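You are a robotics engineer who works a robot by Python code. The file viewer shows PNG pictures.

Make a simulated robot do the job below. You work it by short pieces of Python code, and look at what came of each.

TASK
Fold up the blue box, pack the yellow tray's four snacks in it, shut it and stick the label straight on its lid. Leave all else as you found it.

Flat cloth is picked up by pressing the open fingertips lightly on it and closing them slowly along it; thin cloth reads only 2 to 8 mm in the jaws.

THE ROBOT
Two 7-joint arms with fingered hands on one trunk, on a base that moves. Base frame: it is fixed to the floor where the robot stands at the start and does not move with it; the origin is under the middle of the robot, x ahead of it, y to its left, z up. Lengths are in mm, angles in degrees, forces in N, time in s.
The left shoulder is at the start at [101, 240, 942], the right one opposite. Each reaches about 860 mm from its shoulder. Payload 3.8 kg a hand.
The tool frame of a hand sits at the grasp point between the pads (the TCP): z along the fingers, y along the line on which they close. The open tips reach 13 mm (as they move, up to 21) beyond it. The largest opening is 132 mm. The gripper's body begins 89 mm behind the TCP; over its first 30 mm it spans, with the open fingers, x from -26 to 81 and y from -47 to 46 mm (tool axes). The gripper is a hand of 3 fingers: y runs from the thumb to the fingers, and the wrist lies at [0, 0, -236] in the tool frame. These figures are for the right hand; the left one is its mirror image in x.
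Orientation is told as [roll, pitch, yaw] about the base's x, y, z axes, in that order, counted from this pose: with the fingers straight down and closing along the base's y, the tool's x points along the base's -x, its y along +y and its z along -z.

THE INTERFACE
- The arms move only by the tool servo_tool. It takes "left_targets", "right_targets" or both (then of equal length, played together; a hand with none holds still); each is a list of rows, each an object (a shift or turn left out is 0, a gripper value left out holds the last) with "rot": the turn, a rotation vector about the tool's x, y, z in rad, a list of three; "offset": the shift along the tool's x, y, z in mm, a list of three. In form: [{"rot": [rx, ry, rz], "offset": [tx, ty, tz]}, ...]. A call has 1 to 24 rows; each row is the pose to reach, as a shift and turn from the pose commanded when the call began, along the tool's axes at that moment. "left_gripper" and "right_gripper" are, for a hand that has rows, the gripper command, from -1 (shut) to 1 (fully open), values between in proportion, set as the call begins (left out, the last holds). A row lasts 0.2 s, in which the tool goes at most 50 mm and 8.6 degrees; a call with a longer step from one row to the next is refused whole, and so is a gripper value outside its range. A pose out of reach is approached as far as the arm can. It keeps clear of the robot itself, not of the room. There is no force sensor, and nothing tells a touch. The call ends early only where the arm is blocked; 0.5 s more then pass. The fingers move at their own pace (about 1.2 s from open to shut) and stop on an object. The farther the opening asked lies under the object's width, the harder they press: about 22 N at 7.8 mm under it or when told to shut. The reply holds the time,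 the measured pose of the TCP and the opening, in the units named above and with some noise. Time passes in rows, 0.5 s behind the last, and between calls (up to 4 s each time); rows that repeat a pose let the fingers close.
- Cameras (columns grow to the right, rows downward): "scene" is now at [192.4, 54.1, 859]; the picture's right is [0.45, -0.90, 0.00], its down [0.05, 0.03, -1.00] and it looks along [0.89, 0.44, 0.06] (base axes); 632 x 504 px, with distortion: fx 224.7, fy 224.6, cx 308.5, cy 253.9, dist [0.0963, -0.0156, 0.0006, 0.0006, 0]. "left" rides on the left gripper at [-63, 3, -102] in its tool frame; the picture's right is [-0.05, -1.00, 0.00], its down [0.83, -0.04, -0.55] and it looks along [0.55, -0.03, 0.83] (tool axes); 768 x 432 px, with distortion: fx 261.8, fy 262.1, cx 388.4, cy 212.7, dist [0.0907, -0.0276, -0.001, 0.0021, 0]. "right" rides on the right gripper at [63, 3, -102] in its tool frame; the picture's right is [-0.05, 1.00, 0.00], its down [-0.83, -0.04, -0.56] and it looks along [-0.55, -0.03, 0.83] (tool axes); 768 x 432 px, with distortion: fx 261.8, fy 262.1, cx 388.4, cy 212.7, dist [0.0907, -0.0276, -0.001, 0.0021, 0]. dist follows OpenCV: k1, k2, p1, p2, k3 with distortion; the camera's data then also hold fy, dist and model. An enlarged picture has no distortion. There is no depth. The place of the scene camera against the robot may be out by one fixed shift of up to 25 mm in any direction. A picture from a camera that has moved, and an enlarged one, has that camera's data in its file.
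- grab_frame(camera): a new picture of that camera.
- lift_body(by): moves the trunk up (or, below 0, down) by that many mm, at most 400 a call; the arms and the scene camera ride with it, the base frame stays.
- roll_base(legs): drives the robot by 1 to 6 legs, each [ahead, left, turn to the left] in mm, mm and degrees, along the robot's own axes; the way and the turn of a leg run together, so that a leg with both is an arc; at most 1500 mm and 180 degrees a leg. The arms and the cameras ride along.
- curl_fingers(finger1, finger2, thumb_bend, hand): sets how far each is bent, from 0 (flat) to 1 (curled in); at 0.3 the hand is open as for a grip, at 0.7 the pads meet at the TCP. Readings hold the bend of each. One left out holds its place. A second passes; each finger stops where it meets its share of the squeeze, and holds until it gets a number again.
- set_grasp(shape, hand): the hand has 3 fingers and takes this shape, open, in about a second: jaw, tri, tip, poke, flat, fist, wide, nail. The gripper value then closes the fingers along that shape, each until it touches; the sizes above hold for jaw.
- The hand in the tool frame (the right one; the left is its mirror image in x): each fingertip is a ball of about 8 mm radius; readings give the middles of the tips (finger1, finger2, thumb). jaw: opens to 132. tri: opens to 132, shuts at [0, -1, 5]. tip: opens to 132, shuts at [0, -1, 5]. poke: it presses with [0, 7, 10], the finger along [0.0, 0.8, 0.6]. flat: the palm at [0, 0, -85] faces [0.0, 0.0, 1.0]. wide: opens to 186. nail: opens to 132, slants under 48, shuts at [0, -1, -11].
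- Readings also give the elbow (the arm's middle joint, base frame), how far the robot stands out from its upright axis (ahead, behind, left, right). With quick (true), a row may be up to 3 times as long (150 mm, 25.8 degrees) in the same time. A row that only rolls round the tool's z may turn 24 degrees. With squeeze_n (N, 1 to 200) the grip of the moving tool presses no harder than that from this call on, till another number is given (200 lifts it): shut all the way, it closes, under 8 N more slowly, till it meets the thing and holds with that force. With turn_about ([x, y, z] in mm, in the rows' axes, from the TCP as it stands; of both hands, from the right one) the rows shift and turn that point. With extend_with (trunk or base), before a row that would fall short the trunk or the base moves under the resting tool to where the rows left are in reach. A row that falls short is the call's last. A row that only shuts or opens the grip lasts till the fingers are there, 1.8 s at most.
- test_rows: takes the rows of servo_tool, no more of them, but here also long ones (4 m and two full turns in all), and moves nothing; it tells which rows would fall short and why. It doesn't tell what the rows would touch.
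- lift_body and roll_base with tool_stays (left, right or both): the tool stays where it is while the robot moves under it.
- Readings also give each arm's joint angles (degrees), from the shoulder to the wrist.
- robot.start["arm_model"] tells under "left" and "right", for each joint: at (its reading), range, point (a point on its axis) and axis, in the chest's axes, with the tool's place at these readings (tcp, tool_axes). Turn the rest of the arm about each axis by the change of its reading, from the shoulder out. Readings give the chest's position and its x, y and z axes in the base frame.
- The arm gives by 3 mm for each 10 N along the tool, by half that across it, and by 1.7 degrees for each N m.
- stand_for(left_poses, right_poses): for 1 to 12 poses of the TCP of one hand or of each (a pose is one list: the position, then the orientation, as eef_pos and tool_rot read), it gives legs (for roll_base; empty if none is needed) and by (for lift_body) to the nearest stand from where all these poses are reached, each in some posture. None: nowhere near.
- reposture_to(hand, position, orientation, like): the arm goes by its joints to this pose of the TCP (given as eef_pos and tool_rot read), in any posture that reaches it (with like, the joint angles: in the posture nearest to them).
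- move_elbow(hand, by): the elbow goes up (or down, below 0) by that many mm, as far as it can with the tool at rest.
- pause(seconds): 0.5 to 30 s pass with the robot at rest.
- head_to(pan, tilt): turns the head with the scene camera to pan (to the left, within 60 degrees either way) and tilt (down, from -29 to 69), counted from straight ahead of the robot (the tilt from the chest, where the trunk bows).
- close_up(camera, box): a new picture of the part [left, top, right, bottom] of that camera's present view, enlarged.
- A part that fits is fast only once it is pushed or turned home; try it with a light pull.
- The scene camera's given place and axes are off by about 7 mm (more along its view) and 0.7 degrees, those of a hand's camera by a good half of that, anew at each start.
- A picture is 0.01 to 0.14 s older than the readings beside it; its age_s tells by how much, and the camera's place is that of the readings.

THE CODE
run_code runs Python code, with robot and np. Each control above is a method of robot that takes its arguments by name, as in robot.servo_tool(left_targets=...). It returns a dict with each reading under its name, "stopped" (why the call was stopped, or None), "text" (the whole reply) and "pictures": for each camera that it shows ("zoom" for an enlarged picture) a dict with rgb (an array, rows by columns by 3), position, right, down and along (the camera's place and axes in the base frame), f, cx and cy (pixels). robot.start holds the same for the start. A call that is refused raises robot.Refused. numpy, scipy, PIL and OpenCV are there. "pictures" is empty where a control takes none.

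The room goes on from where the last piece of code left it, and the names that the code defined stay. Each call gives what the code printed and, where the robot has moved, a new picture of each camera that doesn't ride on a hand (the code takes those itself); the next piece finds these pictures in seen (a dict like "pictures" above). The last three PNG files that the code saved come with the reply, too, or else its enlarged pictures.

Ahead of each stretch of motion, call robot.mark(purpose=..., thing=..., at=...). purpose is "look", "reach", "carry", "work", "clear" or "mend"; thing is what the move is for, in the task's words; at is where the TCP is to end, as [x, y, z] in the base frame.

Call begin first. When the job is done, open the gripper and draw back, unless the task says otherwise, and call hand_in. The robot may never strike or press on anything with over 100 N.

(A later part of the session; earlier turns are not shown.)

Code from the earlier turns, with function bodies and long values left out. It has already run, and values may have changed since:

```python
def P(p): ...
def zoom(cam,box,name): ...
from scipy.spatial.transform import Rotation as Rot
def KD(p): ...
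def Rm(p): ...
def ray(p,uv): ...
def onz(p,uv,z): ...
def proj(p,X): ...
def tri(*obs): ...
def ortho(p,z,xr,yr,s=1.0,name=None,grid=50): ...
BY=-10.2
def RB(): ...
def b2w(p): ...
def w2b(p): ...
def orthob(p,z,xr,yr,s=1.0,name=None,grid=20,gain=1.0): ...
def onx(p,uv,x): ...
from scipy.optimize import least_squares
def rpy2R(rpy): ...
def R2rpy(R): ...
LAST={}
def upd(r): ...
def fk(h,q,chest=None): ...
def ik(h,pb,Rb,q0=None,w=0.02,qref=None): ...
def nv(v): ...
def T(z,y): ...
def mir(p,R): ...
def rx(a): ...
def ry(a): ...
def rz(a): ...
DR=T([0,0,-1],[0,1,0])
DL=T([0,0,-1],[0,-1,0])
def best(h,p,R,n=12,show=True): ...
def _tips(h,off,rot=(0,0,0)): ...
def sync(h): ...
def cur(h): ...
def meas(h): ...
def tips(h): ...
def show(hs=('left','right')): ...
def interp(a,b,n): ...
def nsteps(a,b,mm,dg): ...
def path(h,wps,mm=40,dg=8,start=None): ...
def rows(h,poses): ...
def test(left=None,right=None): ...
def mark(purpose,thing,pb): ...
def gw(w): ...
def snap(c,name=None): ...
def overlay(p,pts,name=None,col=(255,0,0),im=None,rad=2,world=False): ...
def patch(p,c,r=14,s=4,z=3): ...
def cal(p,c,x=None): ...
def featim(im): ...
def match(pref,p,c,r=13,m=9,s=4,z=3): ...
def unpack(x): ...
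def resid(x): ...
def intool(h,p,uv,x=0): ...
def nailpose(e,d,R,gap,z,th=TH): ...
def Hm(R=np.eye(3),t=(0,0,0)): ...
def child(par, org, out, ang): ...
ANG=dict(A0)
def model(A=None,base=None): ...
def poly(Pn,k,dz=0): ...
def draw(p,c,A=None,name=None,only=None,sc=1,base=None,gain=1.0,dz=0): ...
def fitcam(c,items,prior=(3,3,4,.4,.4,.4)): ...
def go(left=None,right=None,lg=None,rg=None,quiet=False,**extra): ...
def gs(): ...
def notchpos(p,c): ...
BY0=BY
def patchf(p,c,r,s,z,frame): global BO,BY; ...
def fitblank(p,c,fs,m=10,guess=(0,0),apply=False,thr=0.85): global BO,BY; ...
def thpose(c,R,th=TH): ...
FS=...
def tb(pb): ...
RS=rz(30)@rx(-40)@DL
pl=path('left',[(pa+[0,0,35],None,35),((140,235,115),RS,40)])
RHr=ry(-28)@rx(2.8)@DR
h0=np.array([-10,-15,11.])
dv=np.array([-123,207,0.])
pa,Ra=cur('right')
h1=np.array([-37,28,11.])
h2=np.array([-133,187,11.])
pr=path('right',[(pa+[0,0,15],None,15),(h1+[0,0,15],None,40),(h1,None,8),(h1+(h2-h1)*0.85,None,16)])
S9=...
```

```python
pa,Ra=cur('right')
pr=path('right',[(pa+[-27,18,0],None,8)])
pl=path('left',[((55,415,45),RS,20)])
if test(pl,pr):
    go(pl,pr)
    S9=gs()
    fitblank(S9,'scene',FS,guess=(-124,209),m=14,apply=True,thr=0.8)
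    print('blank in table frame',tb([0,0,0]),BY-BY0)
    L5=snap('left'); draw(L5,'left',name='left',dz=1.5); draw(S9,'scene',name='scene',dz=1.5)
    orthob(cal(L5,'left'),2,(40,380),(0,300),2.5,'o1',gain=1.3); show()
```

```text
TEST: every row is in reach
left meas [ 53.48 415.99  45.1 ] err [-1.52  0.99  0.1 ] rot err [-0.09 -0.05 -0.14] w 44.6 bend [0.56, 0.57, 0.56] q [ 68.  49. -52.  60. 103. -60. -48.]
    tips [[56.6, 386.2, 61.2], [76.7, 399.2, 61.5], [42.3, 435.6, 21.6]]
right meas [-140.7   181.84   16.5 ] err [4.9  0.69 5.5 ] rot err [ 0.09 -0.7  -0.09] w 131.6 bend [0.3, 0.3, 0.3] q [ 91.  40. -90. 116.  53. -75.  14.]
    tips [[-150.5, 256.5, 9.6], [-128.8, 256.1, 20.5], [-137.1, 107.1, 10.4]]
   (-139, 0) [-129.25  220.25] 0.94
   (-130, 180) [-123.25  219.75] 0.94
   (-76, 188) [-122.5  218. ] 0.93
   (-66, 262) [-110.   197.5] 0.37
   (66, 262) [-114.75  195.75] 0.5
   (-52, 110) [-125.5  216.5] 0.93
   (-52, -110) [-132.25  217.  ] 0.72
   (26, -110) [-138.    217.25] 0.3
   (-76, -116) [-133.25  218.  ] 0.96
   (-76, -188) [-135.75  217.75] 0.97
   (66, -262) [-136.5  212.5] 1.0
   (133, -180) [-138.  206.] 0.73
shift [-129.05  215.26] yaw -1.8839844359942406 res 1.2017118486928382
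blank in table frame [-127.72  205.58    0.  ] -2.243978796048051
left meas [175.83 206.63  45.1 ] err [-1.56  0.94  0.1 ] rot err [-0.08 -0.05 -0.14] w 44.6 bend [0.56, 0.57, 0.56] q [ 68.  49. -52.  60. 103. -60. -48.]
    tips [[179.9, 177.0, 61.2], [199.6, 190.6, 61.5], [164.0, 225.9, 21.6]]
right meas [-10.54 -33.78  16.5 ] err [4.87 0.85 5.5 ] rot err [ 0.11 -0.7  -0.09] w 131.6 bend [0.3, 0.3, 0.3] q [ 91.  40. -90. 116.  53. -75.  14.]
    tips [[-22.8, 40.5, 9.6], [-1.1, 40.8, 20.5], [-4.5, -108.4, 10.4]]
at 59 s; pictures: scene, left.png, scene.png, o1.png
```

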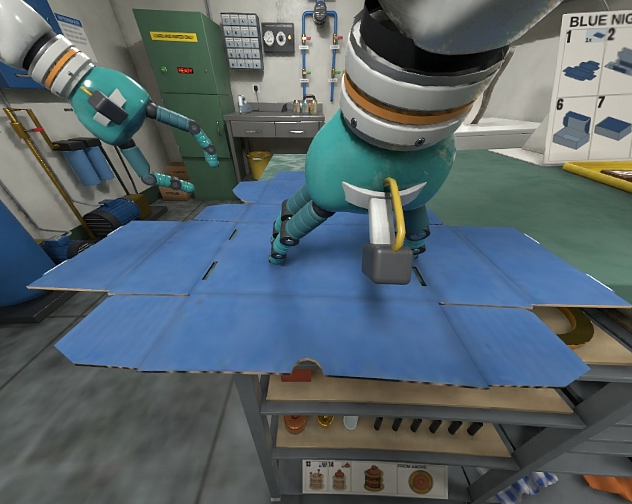

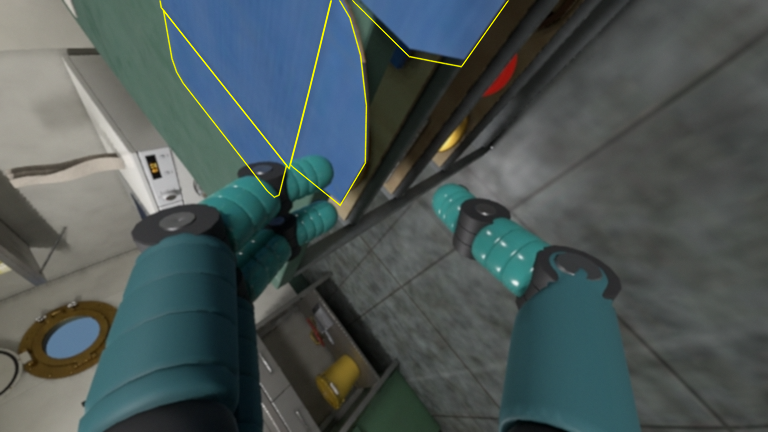

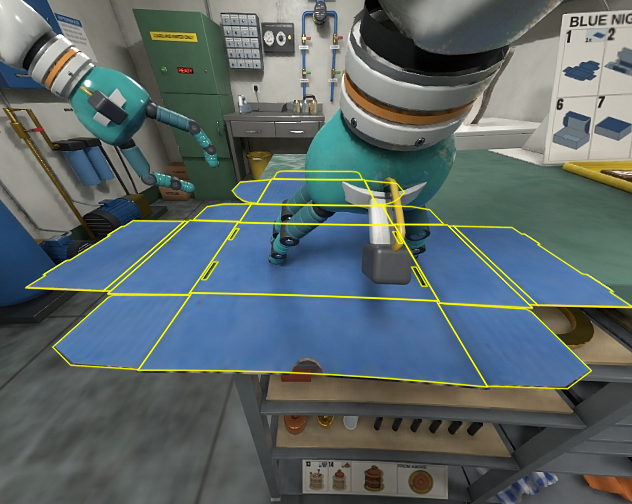

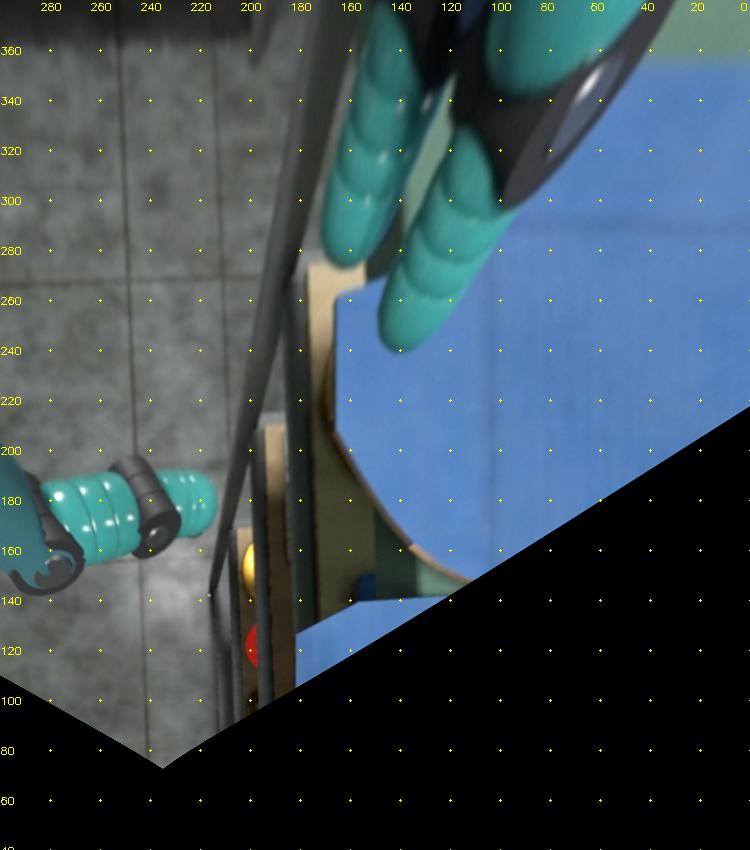

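```python
q=cal(L5,'left')
for nm,uv,x in [('th DIP',(483,211),-10),('th PIP',(572,262),-12),('f DIP',(262,170),-21),('f PIP',(177,220),-23)]: print(nm,intool('left',q,uv,x))
print(LAST['left_fingertips'])
def chain(ty,tz,slant):
    tip=np.array([ty,tz]); s=np.radians(slant); dip=tip+21*np.array([np.sin(s),-np.cos(s)]); m=np.array([29.,-89])
    v=dip-m; D=min(np.linalg.norm(v),84.9); a=(52**2-33**2+D*D)/(2*D); hh=np.sqrt(max(52**2-a*a,0)); e=v/np.linalg.norm(v)
    return m,m+a*e+hh*np.array([e[1],-e[0]]),dip,tip
def handS(h,w,shape='jaw'):
    S=[];tag=[]
    for nm,xs,sg,r in[('f1',12,1,8.),('f2',-12,1,8.),('th',0,-1,9.)]:
        if shape=='nail' and w<=48: J=chain(w/2+r,-11,71)
        else: J=chain(w/2+r,4.7,np.interp(w,[0,45,132],[36,30,3]))
        for (a,b),(ra,rb),n in zip(zip(J[:-1],J[1:]),[(12,11),(10.5,9.5),(9,r)],(6,4,4)):
            for t in np.linspace(0,1,n): p=a+(b-a)*t; S.append([xs,sg*p[0],p[1],ra+(rb-ra)*t]); tag.append(nm+('_tip' if n==4 and ra==9 else ''))
    for s in [(0,20,-112,28),(0,-20,-112,28),(0,15,-140,33),(0,-15,-140,33),(0,0,-175,42),(0,0,-210,45),(0,0,-236,48)]: S.append(list(s)); tag.append('body')
    for s in [(63,3,-107,23),(45,0,-125,14),(60,0,-135,15)]: S.append(list(s)); tag.append('cam')
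    S=np.array(S,float)
    if h=='left': S[:,0]*=-1
    return S,np.array(tag)
print([np.round(j,1) for j in chain(44.6/2+9,4.7,30)])
from matplotlib.path import Path as MPath
def dpanel(X,M,pl):
    L=(X-M[:3,3])@M[:3,:3]; V=np.array(pl,float); ins=MPath(V).contains_points(L[:,:2])
    dm=np.full(len(X),1e9)
    for a,b in zip(V,np.roll(V,-1,0)):
        t=np.clip(((L[:,:2]-a)@(b-a))/((b-a)@(b-a)),0,1); dm=np.minimum(dm,np.linalg.norm(L[:,:2]-a-t[:,None]*(b-a),axis=1))
    dm[ins]=0
    return np.hypot(dm,np.maximum(np.abs(L[:,2])-1.5,0))
def world_spheres(h,pose,w,shape='jaw'):
    S,tag=handS(h,w,shape); return pose[0]+S[:,:3]@pose[1].T,S[:,3],tag
def clear(h,pose,w,A=None,shape='jaw',other=None,lim=6,skip=()):
    X,r,tag=world_spheres(h,pose,w,shape); out={}
    def rec(k,dd):
        for t in set(tag):
            m=dd[tag==t].min()
            if m<lim: out[k+':'+t]=round(float(m))
    for k,(M,pl) in model(A).items():
        if not k.startswith('slot') and k not in skip: rec(k,dpanel(X,M,pl)-r)
    Tt=tb(X); e=np.stack([-175-Tt[:,0],Tt[:,1]-330,Tt[:,2]+0.5],1); rec('table',np.where((e<0).all(1),e.max(1),np.linalg.norm(np.maximum(e,0),axis=1))-r)
    if other is not None:
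        X2,r2,t2=other; rec('other',(np.linalg.norm(X[:,None]-X2[None],axis=2)-r2[None]).min(1)-r)
    return out
THL=np.array([0,-31.3,4.3])
def about(p,R,ax,org,ang):
    Q=Rot.from_rotvec(np.radians(ang)*nv(ax)).as_matrix(); return np.array(org)+Q@(np.array(p,float)-org),Q@R
def lidpose(th):
    k=np.clip(th/110,0,1); R=rz(30-65*k)@rx(-40-15*k)@DL
    c=np.array([226,np.interp(th,[0,4,16],[149,149,138]),-13.])
    return about(c-R@THL,R,(0,-1,0),np.array([73.5,0,1.5]),th)
oth=world_spheres('right',meas('right'),132)
for th in [0,10,30,60,90,105,120,130]:
    ps=lidpose(th); wall=max(0,th*0.9 if th<60 else th-8)
    print(th,np.round(ps[0]),clear('left',ps,45,{'back':wall},other=oth,lim=10),clear('right',meas('right'),132,{'back':wall},skip=('base','sR')))
pl=path('left',[thpose((200,192,-17),RS,THL)+(20,),thpose((226,149,-16),RS,THL)+(14,)])+[lidpose(t) for t in [0,3,7,12]+list(range(18,127,6))]
test(pl)
```

```text
th DIP [-10.  -37.8 -15.8]
th PIP [-12.  -53.3 -43.7]
f DIP [-21.   43.5 -11.4]
f PIP [-23.   49.9 -45. ]
[[-12.1, 31.3, 5.3], [11.8, 30.5, 4.3], [0.1, -32.4, 3.4]]
[array([ 29., -89.]), array([ 54.8, -43.8]), array([ 41.8, -13.5]), array([31.3,  4.7])]
Traceback (most recent call last):
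  File "code50", line 22, in <module>
    from matplotlib.path import Path as MPath
ModuleNotFoundError: No module named 'matplotlib'
at 59 s; pictures: none, as the robot has not moved
```

```python
def inpoly(Pt,V):
    ins=np.zeros(len(Pt),bool)
    for a,b in zip(V,np.roll(V,-1,0)):
        if a[1]==b[1]: continue
        ins^=((a[1]>Pt[:,1])!=(b[1]>Pt[:,1]))&(Pt[:,0]<a[0]+(Pt[:,1]-a[1])*(b[0]-a[0])/(b[1]-a[1]))
    return ins
def dpanel(X,M,pl):
    L=(X-M[:3,3])@M[:3,:3]; V=np.array(pl,float); ins=inpoly(L[:,:2],V)
    dm=np.full(len(X),1e9)
    for a,b in zip(V,np.roll(V,-1,0)):
        t=np.clip(((L[:,:2]-a)@(b-a))/((b-a)@(b-a)),0,1); dm=np.minimum(dm,np.linalg.norm(L[:,:2]-a-t[:,None]*(b-a),axis=1))
    dm[ins]=0
    return np.hypot(dm,np.maximum(np.abs(L[:,2])-1.5,0))
def world_spheres(h,pose,w,shape='jaw'):
    S,tag=handS(h,w,shape); return pose[0]+S[:,:3]@pose[1].T,S[:,3],tag
def clear(h,pose,w,A=None,shape='jaw',other=None,lim=6,skip=()):
    X,r,tag=world_spheres(h,pose,w,shape); out={}
    def rec(k,dd):
        for t in sorted(set(tag)):
            m=dd[tag==t].min()
            if m<lim: out[k+':'+str(t)]=round(float(m))
    for k,(M,pl) in model(A).items():
        if not k.startswith('slot') and k not in skip: rec(k,dpanel(X,M,pl)-r)
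    if 'table' not in skip:
        Tt=tb(X); e=np.stack([-175-Tt[:,0],Tt[:,1]-330,Tt[:,2]+0.5],1); rec('table',np.where((e<0).all(1),e.max(1),np.linalg.norm(np.maximum(e,0),axis=1))-r)
    if other is not None:
        X2,r2,t2=other; rec('other',(np.linalg.norm(X[:,None]-X2[None],axis=2)-r2[None]).min(1)-r)
    return out
THL=np.array([0,-32,3.8])
def about(p,R,ax,org,ang):
    Q=Rot.from_rotvec(np.radians(ang)*nv(ax)).as_matrix(); return np.array(org)+Q@(np.array(p,float)-org),Q@R
def lidpose(th):
    k=np.clip(th/110,0,1); R=rz(30-65*k)@rx(-40-15*k)@DL
    c=np.array([226+8*k,np.interp(th,[0,4,16],[150,150,138]),-13.])
    return about(c-R@THL,R,(0,-1,0),np.array([73.5,0,1.5]),th)
oth=world_spheres('right',meas('right'),132)
for th in [0,10,30,60,90,105,120,130]:
    ps=lidpose(th); wall=max(0,th*0.9 if th<60 else th-8)
    print(th,np.round(ps[0]),clear('left',ps,45,{'back':wall},other=oth,lim=10),clear('right',meas('right'),132,{'back':wall},skip=('base','sR','table')))
pl0=path('left',[thpose((200,192,-17),RS,THL)+(20,),thpose((226,150,-16),RS,THL)+(14,)])
for p in pl0: print(clear('left',p,45))
test(pl0+[lidpose(t) for t in [0,3,7,12]+list(range(18,127,6))])
```

```text
0 [237. 131.  10.] {'dL:th': -3, 'dL:th_tip': -3, 'table:th_tip': 7} {}
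10 [231. 124.  39.] {'dL:th': -7, 'dL:th_tip': -5, 'table:th_tip': 8} {}
30 [206. 118.  90.] {'dL:th': -10, 'dL:th_tip': -9} {}
60 [141. 120. 142.] {'dL:th': 1, 'dL:th_tip': -3} {}
90 [ 60. 123. 154.] {'dL:th': 1, 'dL:th_tip': -3} {}
105 [ 21. 125. 145.] {'dL:th': 0, 'dL:th_tip': -3} {}
120 [-14. 126. 126.] {'dL:th': 0, 'dL:th_tip': -3} {}
130 [-35. 126. 109.] {'dL:th': 0, 'dL:th_tip': -3} {'tuck:body': 1}
{}
{}
{}
{}
{}
{}
{'dL:th': 4, 'dL:th_tip': 4}
{'dL:th': -1, 'dL:th_tip': 0}
TEST: every row is in reach
at 59 s; pictures: scene
```

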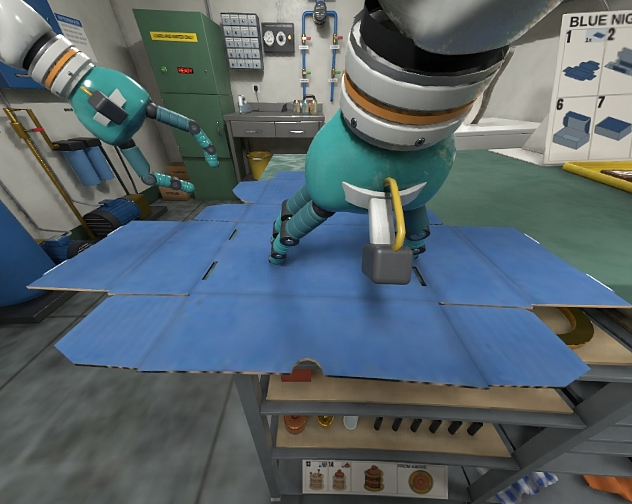

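```python
mark('reach','blue box',pl0[-1][0])
go(pl0,quiet=True)
mark('work','blue box',lidpose(48)[0])
go([lidpose(t) for t in [3,7,12,18,24,30,36,42,48]])
L6=snap('left'); S10=gs()
draw(L6,'left',{'back':42},name='left'); draw(S10,'scene',{'back':42},name='scene')
```

```text
left meas [167.99 120.1  125.  ] err [-1.83  1.35 -0.42] rot err [ 0.11 -0.12  0.12] w 44.0 bend [0.56, 0.57, 0.57] q [ 57.  50. -38.  81.  99. -42. -92.]
    tips [[146.3, 94.3, 129.2], [162.1, 96.3, 147.1], [186.9, 140.0, 107.4]]
at 63 s; pictures: scene, left.png, scene.png
```

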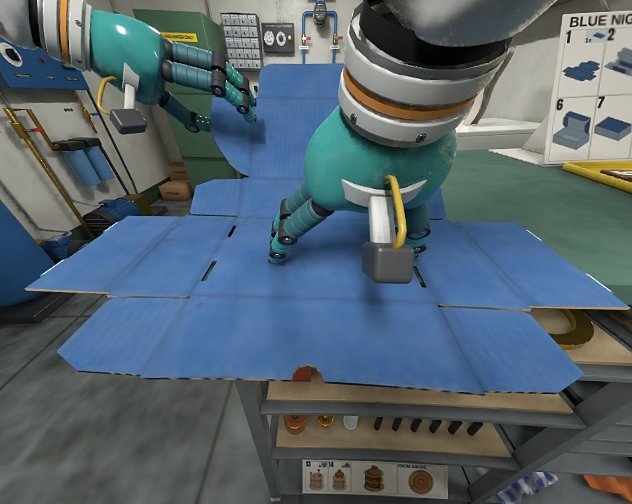

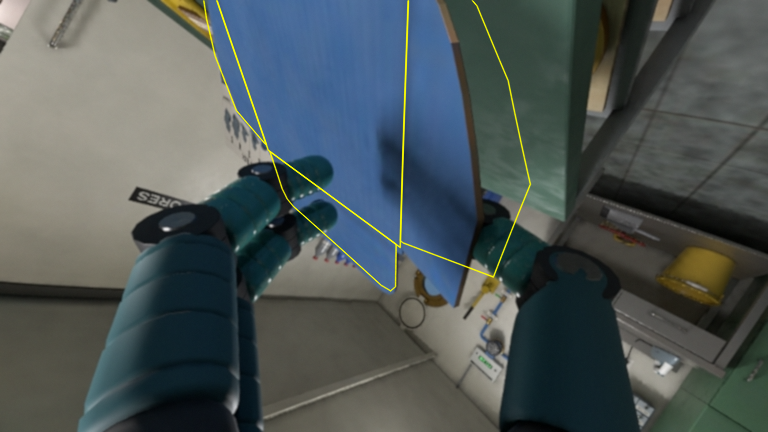

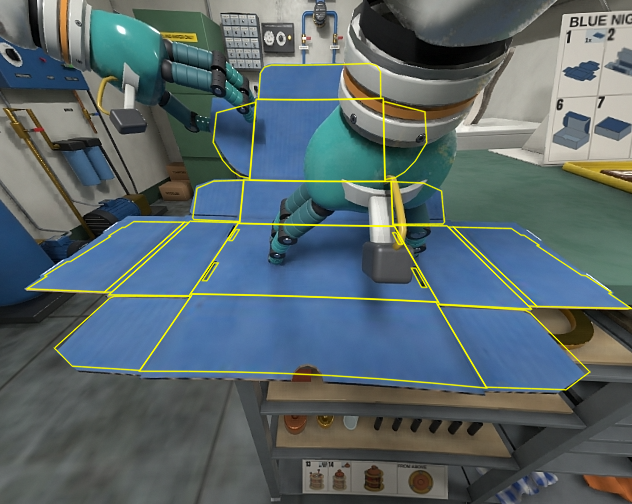

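```python
def basem(b):
    du,dv,yaw,pit,rol=b
    return Hm(rz(yaw),(du,dv,0))@Hm(t=(-48,0,0))@Hm(ry(-pit)@rx(rol))@Hm(t=(48,0,1.5))
def fitbox(picks,free,A=None,bfree=(0,1,2),b0=(0,0,0,0,0),verbose=True):
    A={**ANG,**(A or {})}; bfree=list(bfree); Q={id(p):cal(p,c) for p,c,*_ in picks}
    def mk(x):
        a=dict(A); a.update(zip(free,x[:len(free)])); b=np.array(b0,float); b[bfree]=x[len(free):]; return a,b
    def f(x):
        a,b=mk(x); Pn=model(a,basem(b)); r=[]
        for p,c,k,xy,uv in picks:
            M=Pn[k][0]; X=M[:3,:3]@[xy[0],xy[1],xy[2] if len(xy)>2 else 0]+M[:3,3]; q=Q[id(p)]
            r+=list((proj(q,b2w(X))[0]-uv)*np.linalg.norm(b2w(X)-q['position'])/q['f'])
        return np.r_[r,0.01*(x-x0)]
    x0=np.array([A[k] for k in free]+[b0[i] for i in bfree],float)
    s=least_squares(f,x0,loss='soft_l1',f_scale=1.5); a,b=mk(s.x)
    if verbose: print({k:round(float(a[k]),1) for k in free},'base',b,'res mm',np.round(np.linalg.norm(s.fun[:2*len(picks)].reshape(-1,2),axis=1),1))
    return a,b
ZA=zoom('scene',[170,50,370,300],'z1')
ZB=zoom('scene',[0,190,316,400],'z2')
```

```text
at 63 s; pictures: z1.png, z2.png
```

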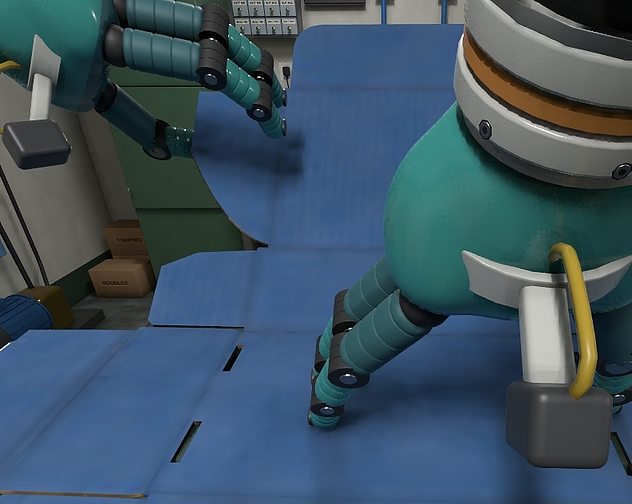

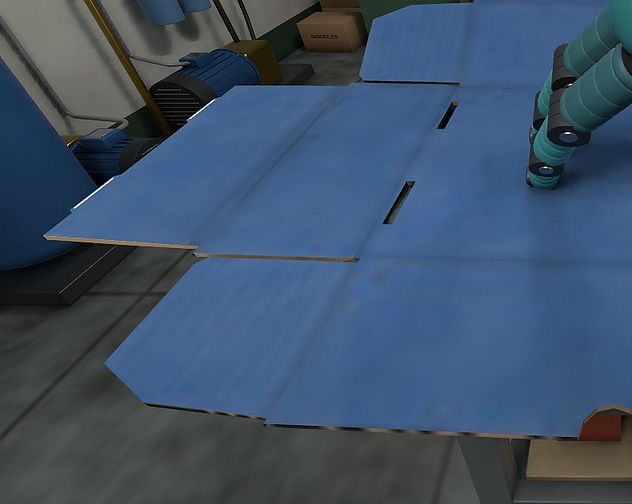

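```python
s_='scene'
pk=[(ZB,s_,'base',(-24.5,110,1.5),(411,182)),(ZB,s_,'base',(-54.5,110,1.5),(387,224)),(ZB,s_,'base',(54.5,110,1.5),(455,102)),(ZB,s_,'base',(24.5,110,1.5),(441,129)),
(S10,s_,'base',(-54.5,-110,1.5),(424,287)),(ZB,s_,'front',(71.5,-113,1.5),(265,423)),(S10,s_,'front',(71.5,113,1.5),(485,392)),
(ZA,s_,'eBL',(70,-55,1.5),(161,265)),(ZA,s_,'eBL',(46,-68,1.5),(193,254)),(ZA,s_,'back',(71.5,113,1.5),(257,251)),
(ZA,s_,'lid',(145.5,102,1.5),(292,89)),(ZA,s_,'dL',(63,-118,1.5),(198,92)),(ZA,s_,'dL',(63,-64,1.5),(194,161)),(L6,'left','dL',(63,-118,0),(457,305))]
a,b=fitbox(pk,['back','lid','dL','front'],{'back':42},bfree=(0,1,2,3)); show()
```

```text
{'back': 29.4, 'lid': 10.0, 'dL': 22.7, 'front': 0.2} base [-1.24  0.15  0.24  3.59  0.  ] res mm [0.7 0.3 0.3 0.5 0.8 0.4 0.4 2.  3.4 1.  5.  0.6 7.5 2. ]
left meas [167.99 120.1  125.  ] err [-1.83  1.35 -0.42] rot err [ 0.11 -0.12  0.12] w 44.0 bend [0.56, 0.57, 0.57] q [ 57.  50. -38.  81.  99. -42. -92.]
    tips [[146.3, 94.3, 129.2], [162.1, 96.3, 147.1], [186.9, 140.0, 107.4]]
right meas [-13.22 -34.17  19.  ] err [2.19 0.47 8.  ] rot err [ 0.03 -0.8   0.26] w 131.2 bend [0.3, 0.3, 0.31] q [ 92.  40. -90. 116.  53. -76.  14.]
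    tips [[-25.9, 39.1, 11.8], [-4.2, 40.5, 22.9], [-6.5, -109.1, 12.4]]
at 63 s; pictures: none, as the robot has not moved
```

```python
def lidpose2(th):
    k=np.clip(th/110,0,1); j=np.clip((th-48)/40,0,1)
    R=rz(30-65*k)@rx(-46.5-18.5*j)@DL
    c=np.array([226+8*k,138-17*j,-13.])
    return about(c-R@THL,R,(0,-1,0),np.array([73.5,0,1.5]),th)
oth=world_spheres('right',meas('right'),132)
for th in [60,90,105,120,130]:
    ps=lidpose2(th); A={'back':th-7,'lid':10,'dL':8}
    print(th,np.round(ps[0]),clear('left',ps,45,A,other=oth,lim=10),clear('right',meas('right'),132,A,skip=('base','sR','table'),lim=15))
pl=[lidpose2(t) for t in range(53,110,5)]
if test(pl):
    mark('work','blue box',pl[-1][0])
    go(pl); show(['right'])
    L7=snap('left'); S11=gs()
    A={'back':100,'lid':10,'dL':8}
    draw(L7,'left',A,name='left'); draw(S11,'scene',A,name='scene')
```

```text
60 [140. 116. 143.] {'dL:th': 2, 'dL:th_tip': 4} {}
90 [ 57. 112. 157.] {'lid:th_tip': 9, 'dL:th': 3, 'dL:th_tip': 2} {}
105 [ 18. 112. 147.] {'lid:th_tip': 9, 'dL:th': 0, 'dL:th_tip': 2} {}
120 [-18. 113. 127.] {'lid:th_tip': 9, 'dL:th': 1, 'dL:th_tip': 2} {'tuck:body': 10}
130 [-38. 113. 110.] {'lid:th_tip': 9, 'dL:th': 1, 'dL:th_tip': 2} {'lid:body': -10, 'tuck:body': -34}
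TEST: every row is in reach
left meas [  9.99 113.09 144.5 ] err [-0.37  0.47  0.81] rot err [ 0.24 -0.19 -0.1 ] w 44.6 bend [0.56, 0.57, 0.56] q [  33.   63.  -27.  122.   79.  -33. -132.]
    tips [[-8.6, 105.0, 117.2], [-14.7, 92.7, 136.8], [37.4, 120.5, 159.0]]
right meas [-12.68 -33.84  17.3 ] err [2.74 0.79 6.3 ] rot err [ 0.11 -0.7   0.31] w 131.7 bend [0.3, 0.3, 0.3] q [ 92.  40. -90. 116.  53. -75.  14.]
    tips [[-25.5, 39.4, 10.2], [-3.7, 40.8, 21.3], [-5.9, -108.7, 10.5]]
at 66 s; pictures: scene, left.png, scene.png
```

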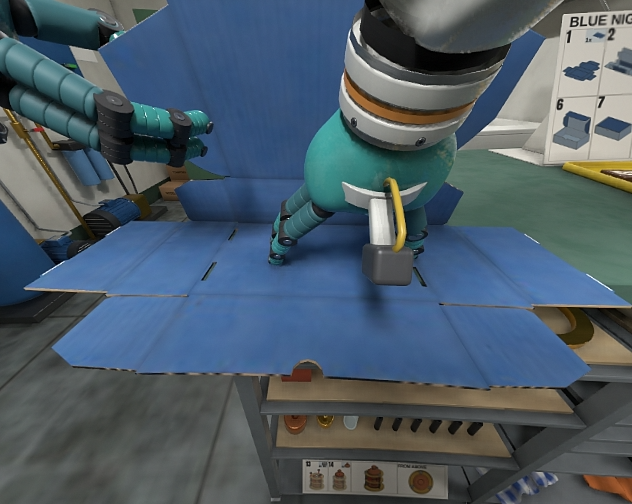

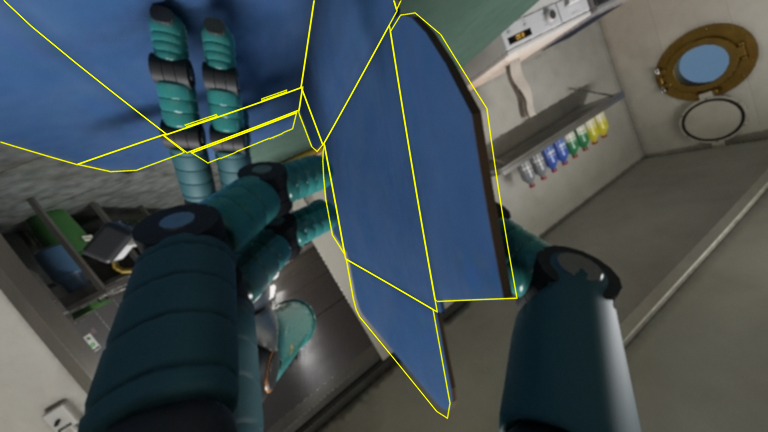

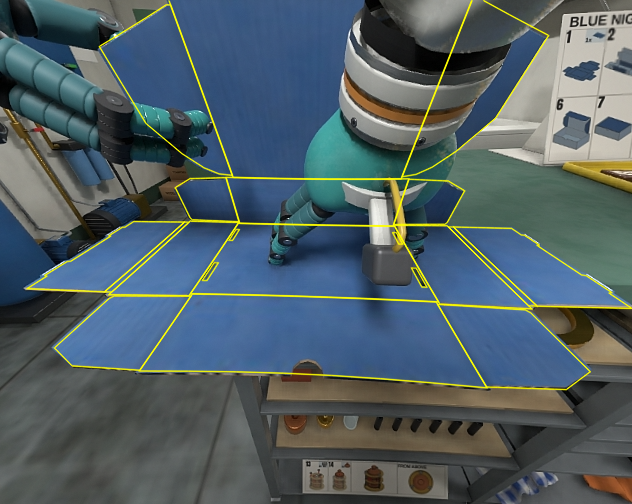

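```python
pl=[lidpose2(t) for t in [112,116,119,121,121]]
mark('work','blue box',pl[-1][0])
go(pl,quiet=True); L8=snap('left'); S12=gs(); show(['right'])
draw(S12,'scene',{'back':111,'lid':11,'dL':12},name='s1')
go([lidpose2(t) for t in [115,108,101,94,88,83]])
L9=snap('left'); S13=gs()
A={'back':90,'lid':0,'dL':0}
draw(L9,'left',A,name='left'); draw(S13,'scene',A,name='scene');
```

```text
right meas [-12.8  -33.77  17.4 ] err [2.62 0.87 6.4 ] rot err [ 0.29 -0.59  0.4 ] w 131.7 bend [0.3, 0.3, 0.3] q [ 91.  40. -90. 116.  53. -75.  14.]
    tips [[-25.7, 39.3, 10.3], [-4.0, 40.9, 21.6], [-6.0, -108.6, 10.4]]
left meas [ 77.12 111.93 157.9 ] err [ 0.31 -0.51  0.8 ] rot err [0.03 0.08 0.12] w 44.1 bend [0.56, 0.57, 0.57] q [  46.   56.  -29.   99.  106.  -44. -133.]
    tips [[49.8, 97.8, 143.5], [52.9, 91.2, 166.3], [106.3, 122.6, 157.7]]
at 70 s; pictures: scene, s1.png, left.png, scene.png
```

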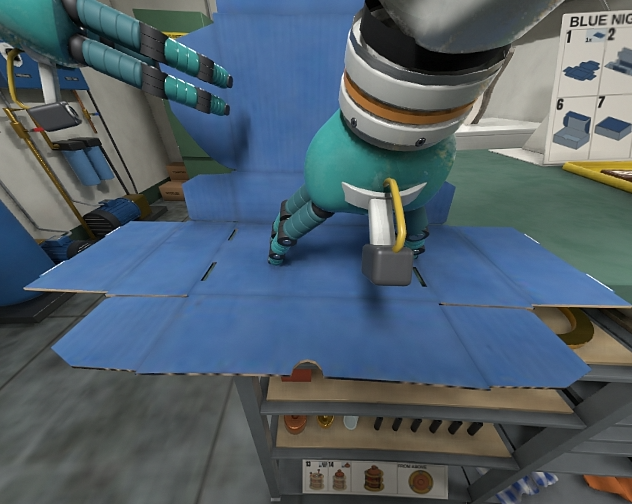

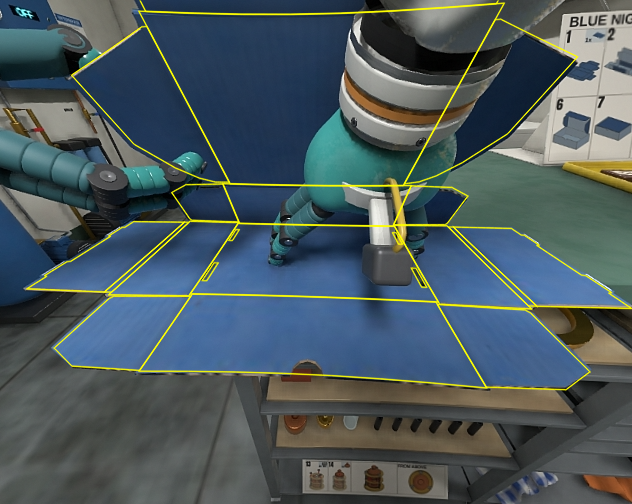

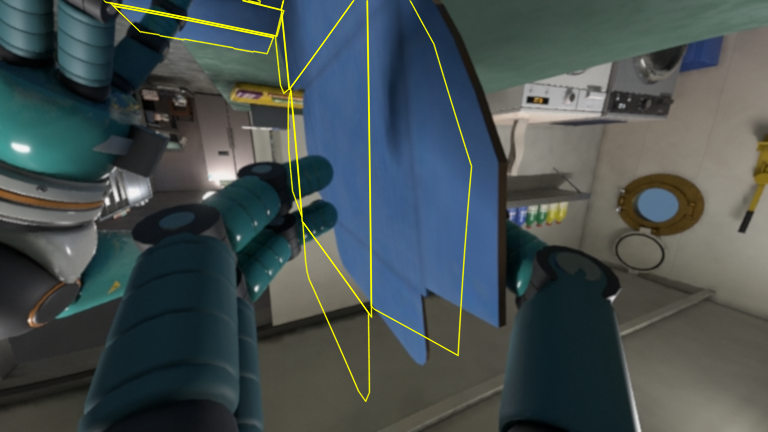

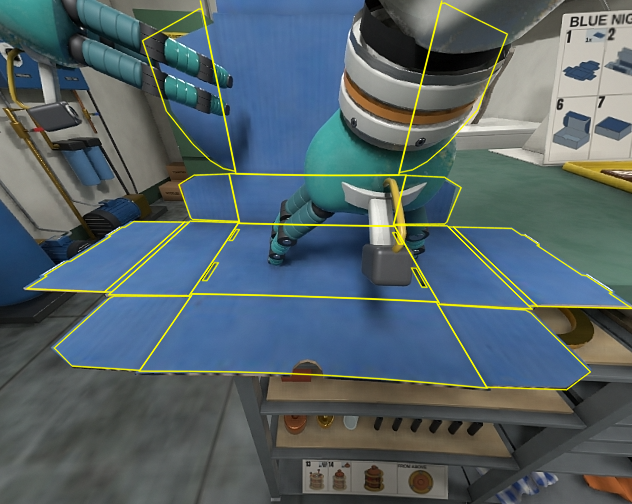

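```python
ZA=zoom('scene',[140,0,340,250],'z1')
ZC=zoom('scene',[400,130,520,250],'z2')
ZL=zoom('left',[300,0,560,400],'z3')
```

```text
at 70 s; pictures: z1.png, z2.png, z3.png
```

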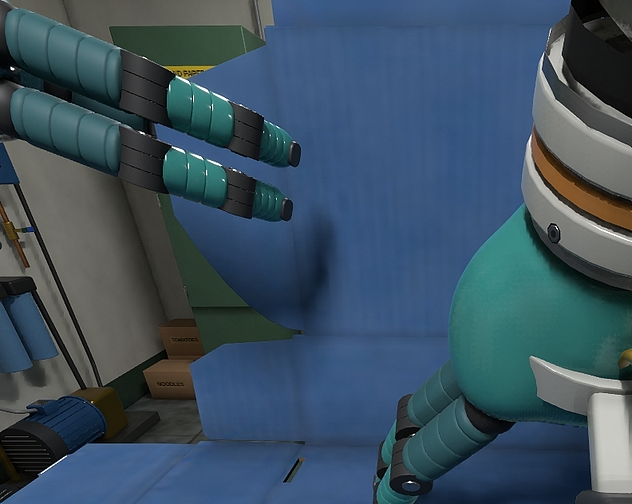

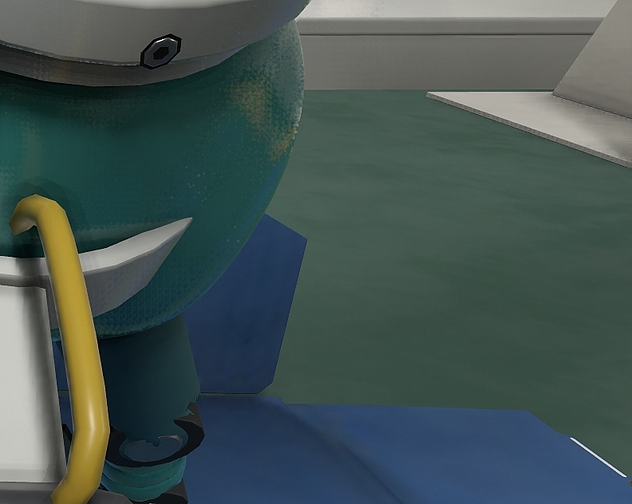

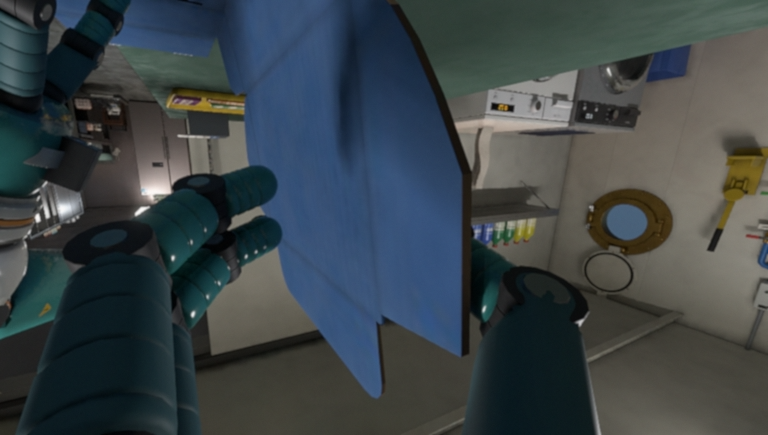

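```python
pk=[(ZA,s_,'base',(54.5,110,1.5),(300,459)),(ZA,s_,'base',(24.5,110,1.5),(287,483)),(S13,s_,'base',(-54.5,-110,1.5),(423,287)),(S13,s_,'base',(-54.5,110,1.5),(204,280)),
(ZA,s_,'eBL',(70,-55,1.5),(191,362)),(ZA,s_,'eBL',(46,-68,1.5),(224,344)),(ZA,s_,'back',(71.5,113,1.5),(293,339)),(ZC,s_,'eBR',(70,55,1.5),(307,239)),
(ZA,s_,'lid',(145.5,104,1.5),(266,27)),(ZL,'left','dL',(63,-118,1.5),(461,355)),(ZL,'left','dL',(63,-64,1.5),(463,174)),(ZL,'left','lid',(145.5,104,1.5),(377,323)),(ZL,'left','eBR',(70,55,1.5),(237,93))]
a,b=fitbox(pk,['back','lid','dL'],{'back':80},bfree=(0,1,2))
print(clear('left',meas('left'),44,a))
```

```text
{'back': 74.1, 'lid': 9.4, 'dL': 10.2} base [-1.73 -0.48  0.63  0.    0.  ] res mm [1.2 0.3 3.4 1.2 0.4 1.9 2.3 3.5 0.3 1.6 1.4 0.6 8.7]
{'dL:th': 1, 'dL:th_tip': -3}
at 70 s; pictures: none, as the robot has not moved
```

```python
def lidpose3(th):
    k=np.clip(th/110,0,1); R=rz(30-65*k)@rx(-63)@DL
    return about(np.array([226+8*k,123,-13.])-R@THL,R,(0,-1,0),np.array([73.5,0,1.5]),th)
go([lidpose3(t) for t in [78,72,66,62]])
S14=gs(); ZA=zoom('scene',[140,0,340,250],'z1'); L10=snap('left')
draw(L10,'left',{'back':54,'lid':8,'dL':10},name='left'); draw(ZA,'scene',{'back':54,'lid':8,'dL':10},name='z2');
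```

```text
left meas [132.63 110.97 146.  ] err [-0.08 -0.96 -0.38] rot err [-0.29 -0.05 -0.03] w 45.6 bend [0.56, 0.57, 0.56] q [  53.   46.  -29.   77.  117.  -54. -127.]
    tips [[103.5, 93.6, 145.5], [114.9, 92.2, 166.5], [159.4, 121.8, 132.9]]
at 71 s; pictures: scene, z1.png, left.png, z2.png
```

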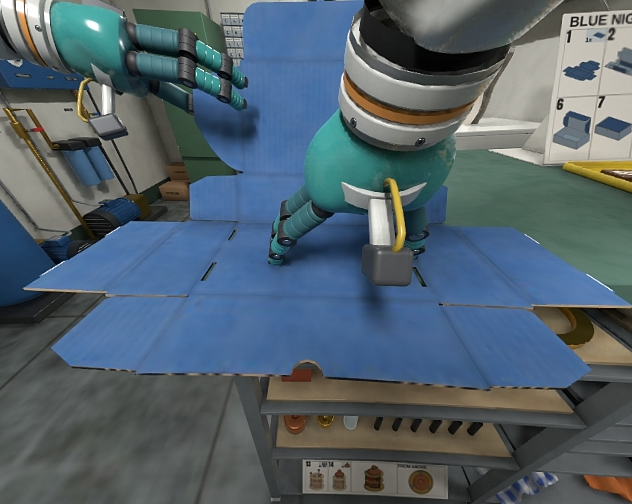

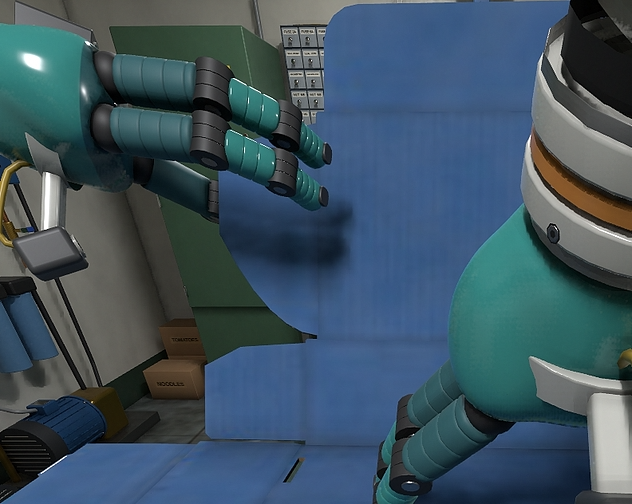

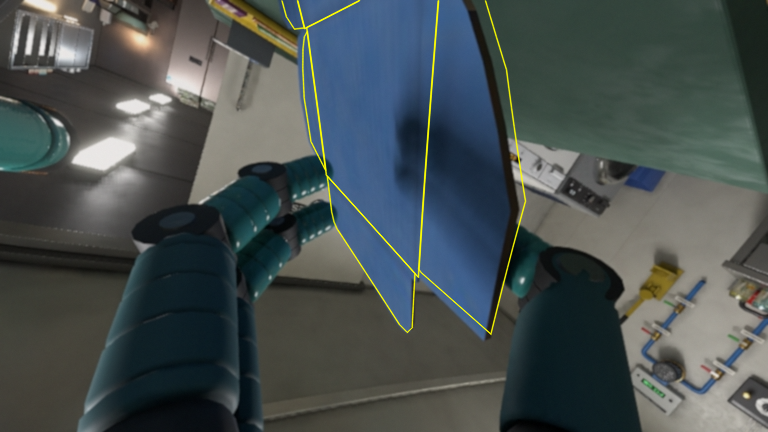

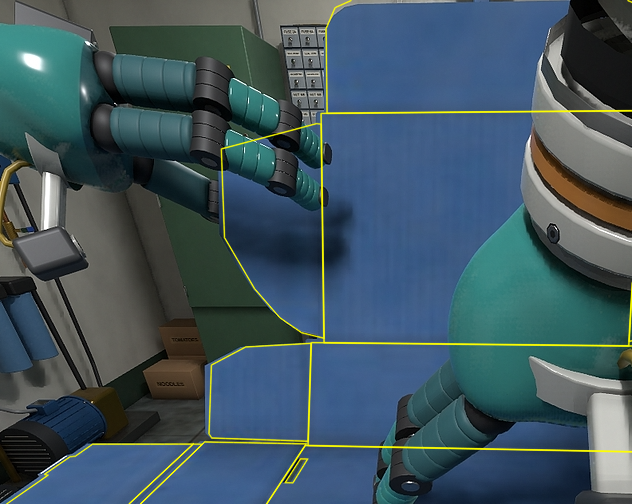

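```python
go([lidpose3(t) for t in [56,50,45]])
S15=gs(); ZA=zoom('scene',[140,0,340,250],'z1'); L11=snap('left')
A={'back':38,'lid':4,'dL':8}
draw(L11,'left',A,name='left'); draw(ZA,'scene',A,name='z2');
```

```text
left meas [173.23 111.22 124.9 ] err [ 0.24 -0.65  1.66] rot err [-0.13 -0.11 -0.01] w 45.4 bend [0.56, 0.57, 0.56] q [  58.   41.  -32.   61.  122.  -56. -119.]
    tips [[147.4, 91.6, 135.2], [164.4, 94.3, 151.8], [193.7, 122.1, 103.2]]
at 72 s; pictures: scene, z1.png, left.png, z2.png
```

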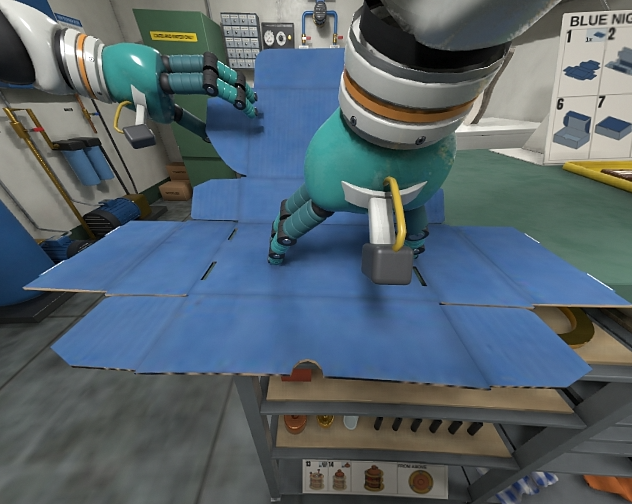

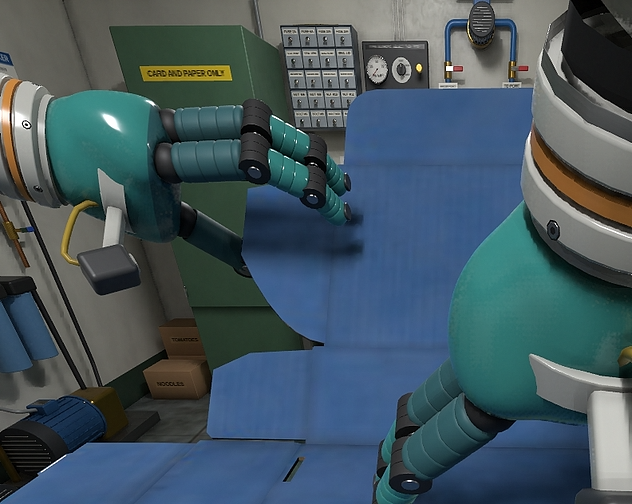

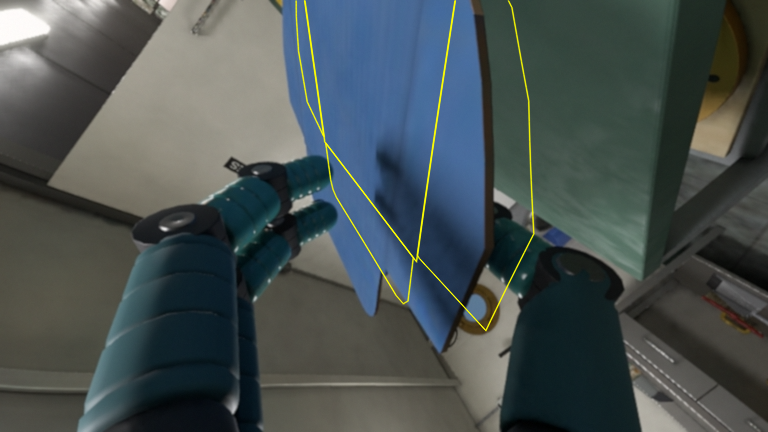

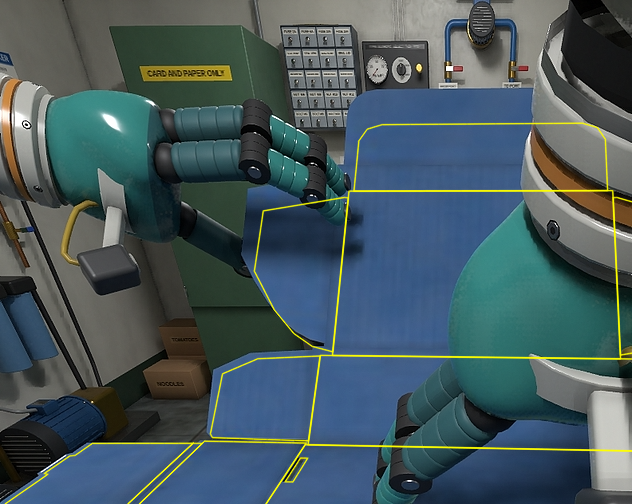

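```python
pk=[(ZA,s_,'base',(54.5,110,1.5),(300,459)),(ZA,s_,'base',(24.5,110,1.5),(287,483)),(S15,s_,'base',(-54.5,-110,1.5),(423,287)),(S15,s_,'base',(-54.5,110,1.5),(204,280)),
(ZA,s_,'eBL',(70,-55,1.5),(214,367)),(ZA,s_,'eBL',(46,-68,1.5),(245,353)),(ZA,s_,'back',(71.5,113,1.5),(313,349)),
(ZA,s_,'lid',(145.5,102,1.5),(343,164)),(ZA,s_,'dL',(63,-118,1.5),(246,190)),(ZA,s_,'dL',(63,-64,1.5),(243,259)),(L11,'left','dL',(63,-118,1.5),(442,351)),(L11,'left','dL',(63,-64,1.5),(484,249)),(L11,'left','lid',(145.5,104,1.5),(383,271)),(ZA,s_,'tuck',(66.5,82,1.5),(372,90))]
a,b=fitbox(pk,['back','lid','dL','tuck'],{'back':45},bfree=(0,1,2))
print(clear('left',meas('left'),45,a,lim=20))
draw(L11,'left',a,name='left',base=basem(b));
```

```text
{'back': 45.4, 'lid': 1.3, 'dL': 7.6, 'tuck': -1.4} base [-2.8  -0.16  0.27  0.    0.  ] res mm [1.1 0.8 3.4 1.9 1.8 2.9 0.6 1.9 2.2 2.  0.7 1.9 1.1 0.9]
{'lid:th_tip': 14, 'dL:th': 8, 'dL:th_tip': 8}
at 72 s; pictures: left.png
```

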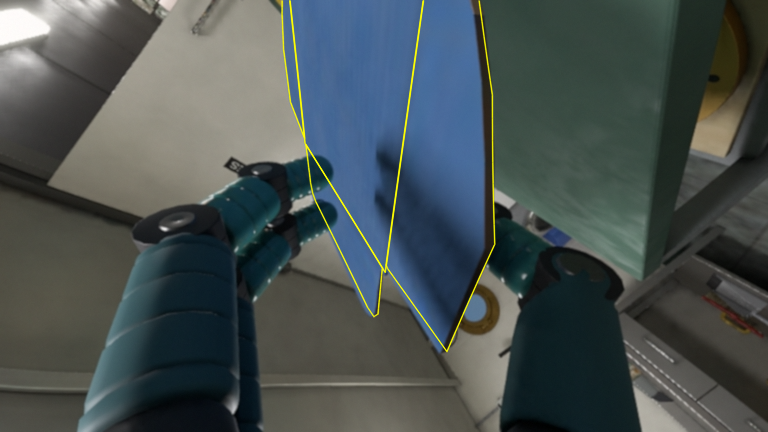

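```python
ANG.update(back=45,lid=1,dL=7.6)
def contactpose(h,R,w,pt,n,tags,shape='jaw'):
    # TCP such that the hand's foremost sphere (among tags) along n touches pt
    S,tag=handS(h,w,shape); m=np.isin(tag,tags); X=S[m,:3]@R.T; r=S[m,3]; s=X@n+r
    wt=np.exp((s-s.max())/1.0); wt/=wt.sum(); c=(wt[:,None]*(X+r[:,None]*n)).sum(0); c=c+n*(s.max()-c@n)
    return (np.array(pt,float)-c,R)
FT=['f1','f2','f1_tip','f2_tip']
def kpose(th):
    yaw=np.interp(th,[45,100,175],[28,0,-12]); pit=np.interp(th,[45,95,150,175],[0,5,38,42])
    R=rz(yaw)@rx(-90-pit)@DL
    r=np.interp(th,[45,110,150,177],[150,140,125,100]); v=np.interp(th,[45,90,130],[132,88,70])
    ps=contactpose('left',R,8,(73.5+r,v,0),np.array([0,0,1.]),FT)
    return about(*ps,(0,-1,0),np.array([73.5,0,1.5]),th)
RF=rx(15)@rz(90)@DR
S_,tg=handS('right',85); X=S_[:,:3]@RF.T; print([(t,np.round(X[tg==t][-1],1)) for t in('f1_tip','f2_tip','th_tip')])
hF=(np.array([10,-212,10.]),RF); oth=world_spheres('right',(hF[0]+[0,0,8],RF),85)
q=LAST['left_joint angles']
for th in [40,45,60,75,90,110,130,150,165,175]:
    ps=kpose(th); A={'back':max(th,45),'lid':0,'dL':7}
    q,e,a_=ik('left',*ps,q0=q)
    print(th,np.round(ps[0]),np.round(q),round(e),clear('left',ps,8,A,other=oth,lim=8),clear('right',(hF[0]+[0,0,8],RF),85,A,skip=('r2R','table'),lim=15))
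```

```text
[('f1_tip', array([-50.5, -10.4,  -7.6])), ('f2_tip', array([-50.5,  12.8,  -1.4])), ('th_tip', array([51.5,  1.2, -4.5]))]
40 [239.  97.  67.] [  65.   18.  -21.   11.  151.  -75. -154.] 40 {} {'sR:f2_tip': 10, 'r1R:f2_tip': 7, 'r1R:th_tip': 11}
45 [232.  97.  81.] [  66.   19.  -31.   11.  162.  -77. -159.] 38 {'dL:f1': 3, 'dL:f2': 4} {'sR:f2_tip': 10, 'r1R:f2_tip': 7, 'r1R:th_tip': 11}
60 [202.  79. 114.] [  69.   20.  -29.   11.  155.  -86. -169.] 35 {'lid:f1': 3, 'dL:f1': 1, 'dL:f2': 2} {'sR:f2_tip': 10, 'r1R:f2_tip': 7, 'r1R:th_tip': 11}
75 [166.  62. 137.] [  68.   13.   30.   20.   89.  -97. -172.] 24 {'lid:f1': 0, 'lid:f2': 0, 'dL:f1': 1, 'dL:f2': 0} {'sR:f2_tip': 10, 'r1R:f2_tip': 7, 'r1R:th_tip': 11}
90 [126.  46. 148.] [  62.   10.   23.   42.   90. -100. -172.] 18 {'lid:f1': 0, 'lid:f2': 0, 'dL:f1': 5, 'dL:f2': 5} {'sR:f2_tip': 10, 'r1R:f2_tip': 7, 'r1R:th_tip': 11}
110 [ 69.  31. 147.] [  54.   10.   13.   67.   90. -105. -172.] 31 {'lid:f1': 0, 'lid:f2': 0} {'sR:f2_tip': 10, 'r1R:f2_tip': 7, 'r1R:th_tip': 11}
130 [ 18.  16. 122.] [  50.   15.   -0.   88.   90. -104. -172.] 53 {'lid:f1': 0, 'lid:f1_tip': 8, 'lid:f2': 0, 'lid:f2_tip': 8} {'sR:f2_tip': 10, 'r1R:f2_tip': 7, 'r1R:th_tip': 11}
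150 [-19.  34.  81.] [  51.   37.  -27.  109.   90.  -84. -172.] 63 {'lid:f1': 0, 'lid:f1_tip': 1, 'lid:f2': 0, 'lid:f2_tip': 1, 'dL:f1': 5, 'dL:f2': 7} {'sR:f2_tip': 10, 'r1R:f2_tip': 7, 'r1R:th_tip': 11}
165 [-24.  48.  50.] [ 66.  58. -65.  99. -62.  51. -38.] 0 {'lid:f1': 1, 'lid:f1_tip': 0, 'lid:f2': 1, 'lid:f2_tip': 0, 'dL:f1': 2, 'dL:f2': 1} {'sR:f2_tip': 10, 'r1R:f2_tip': 7, 'r1R:th_tip': 11}
175 [-23.  54.  32.] [ 62.  60. -64. 105. -75.  43. -36.] 0 {'base:f1_tip': 8, 'lid:f1': 1, 'lid:f1_tip': 0, 'lid:f2': 1, 'lid:f2_tip': 0, 'dL:f1': 3, 'dL:f2': 3} {'sR:f2_tip': 10, 'r1R:f2_tip': 7, 'r1R:th_tip': 11}
at 72 s; pictures: none, as the robot has not moved
```

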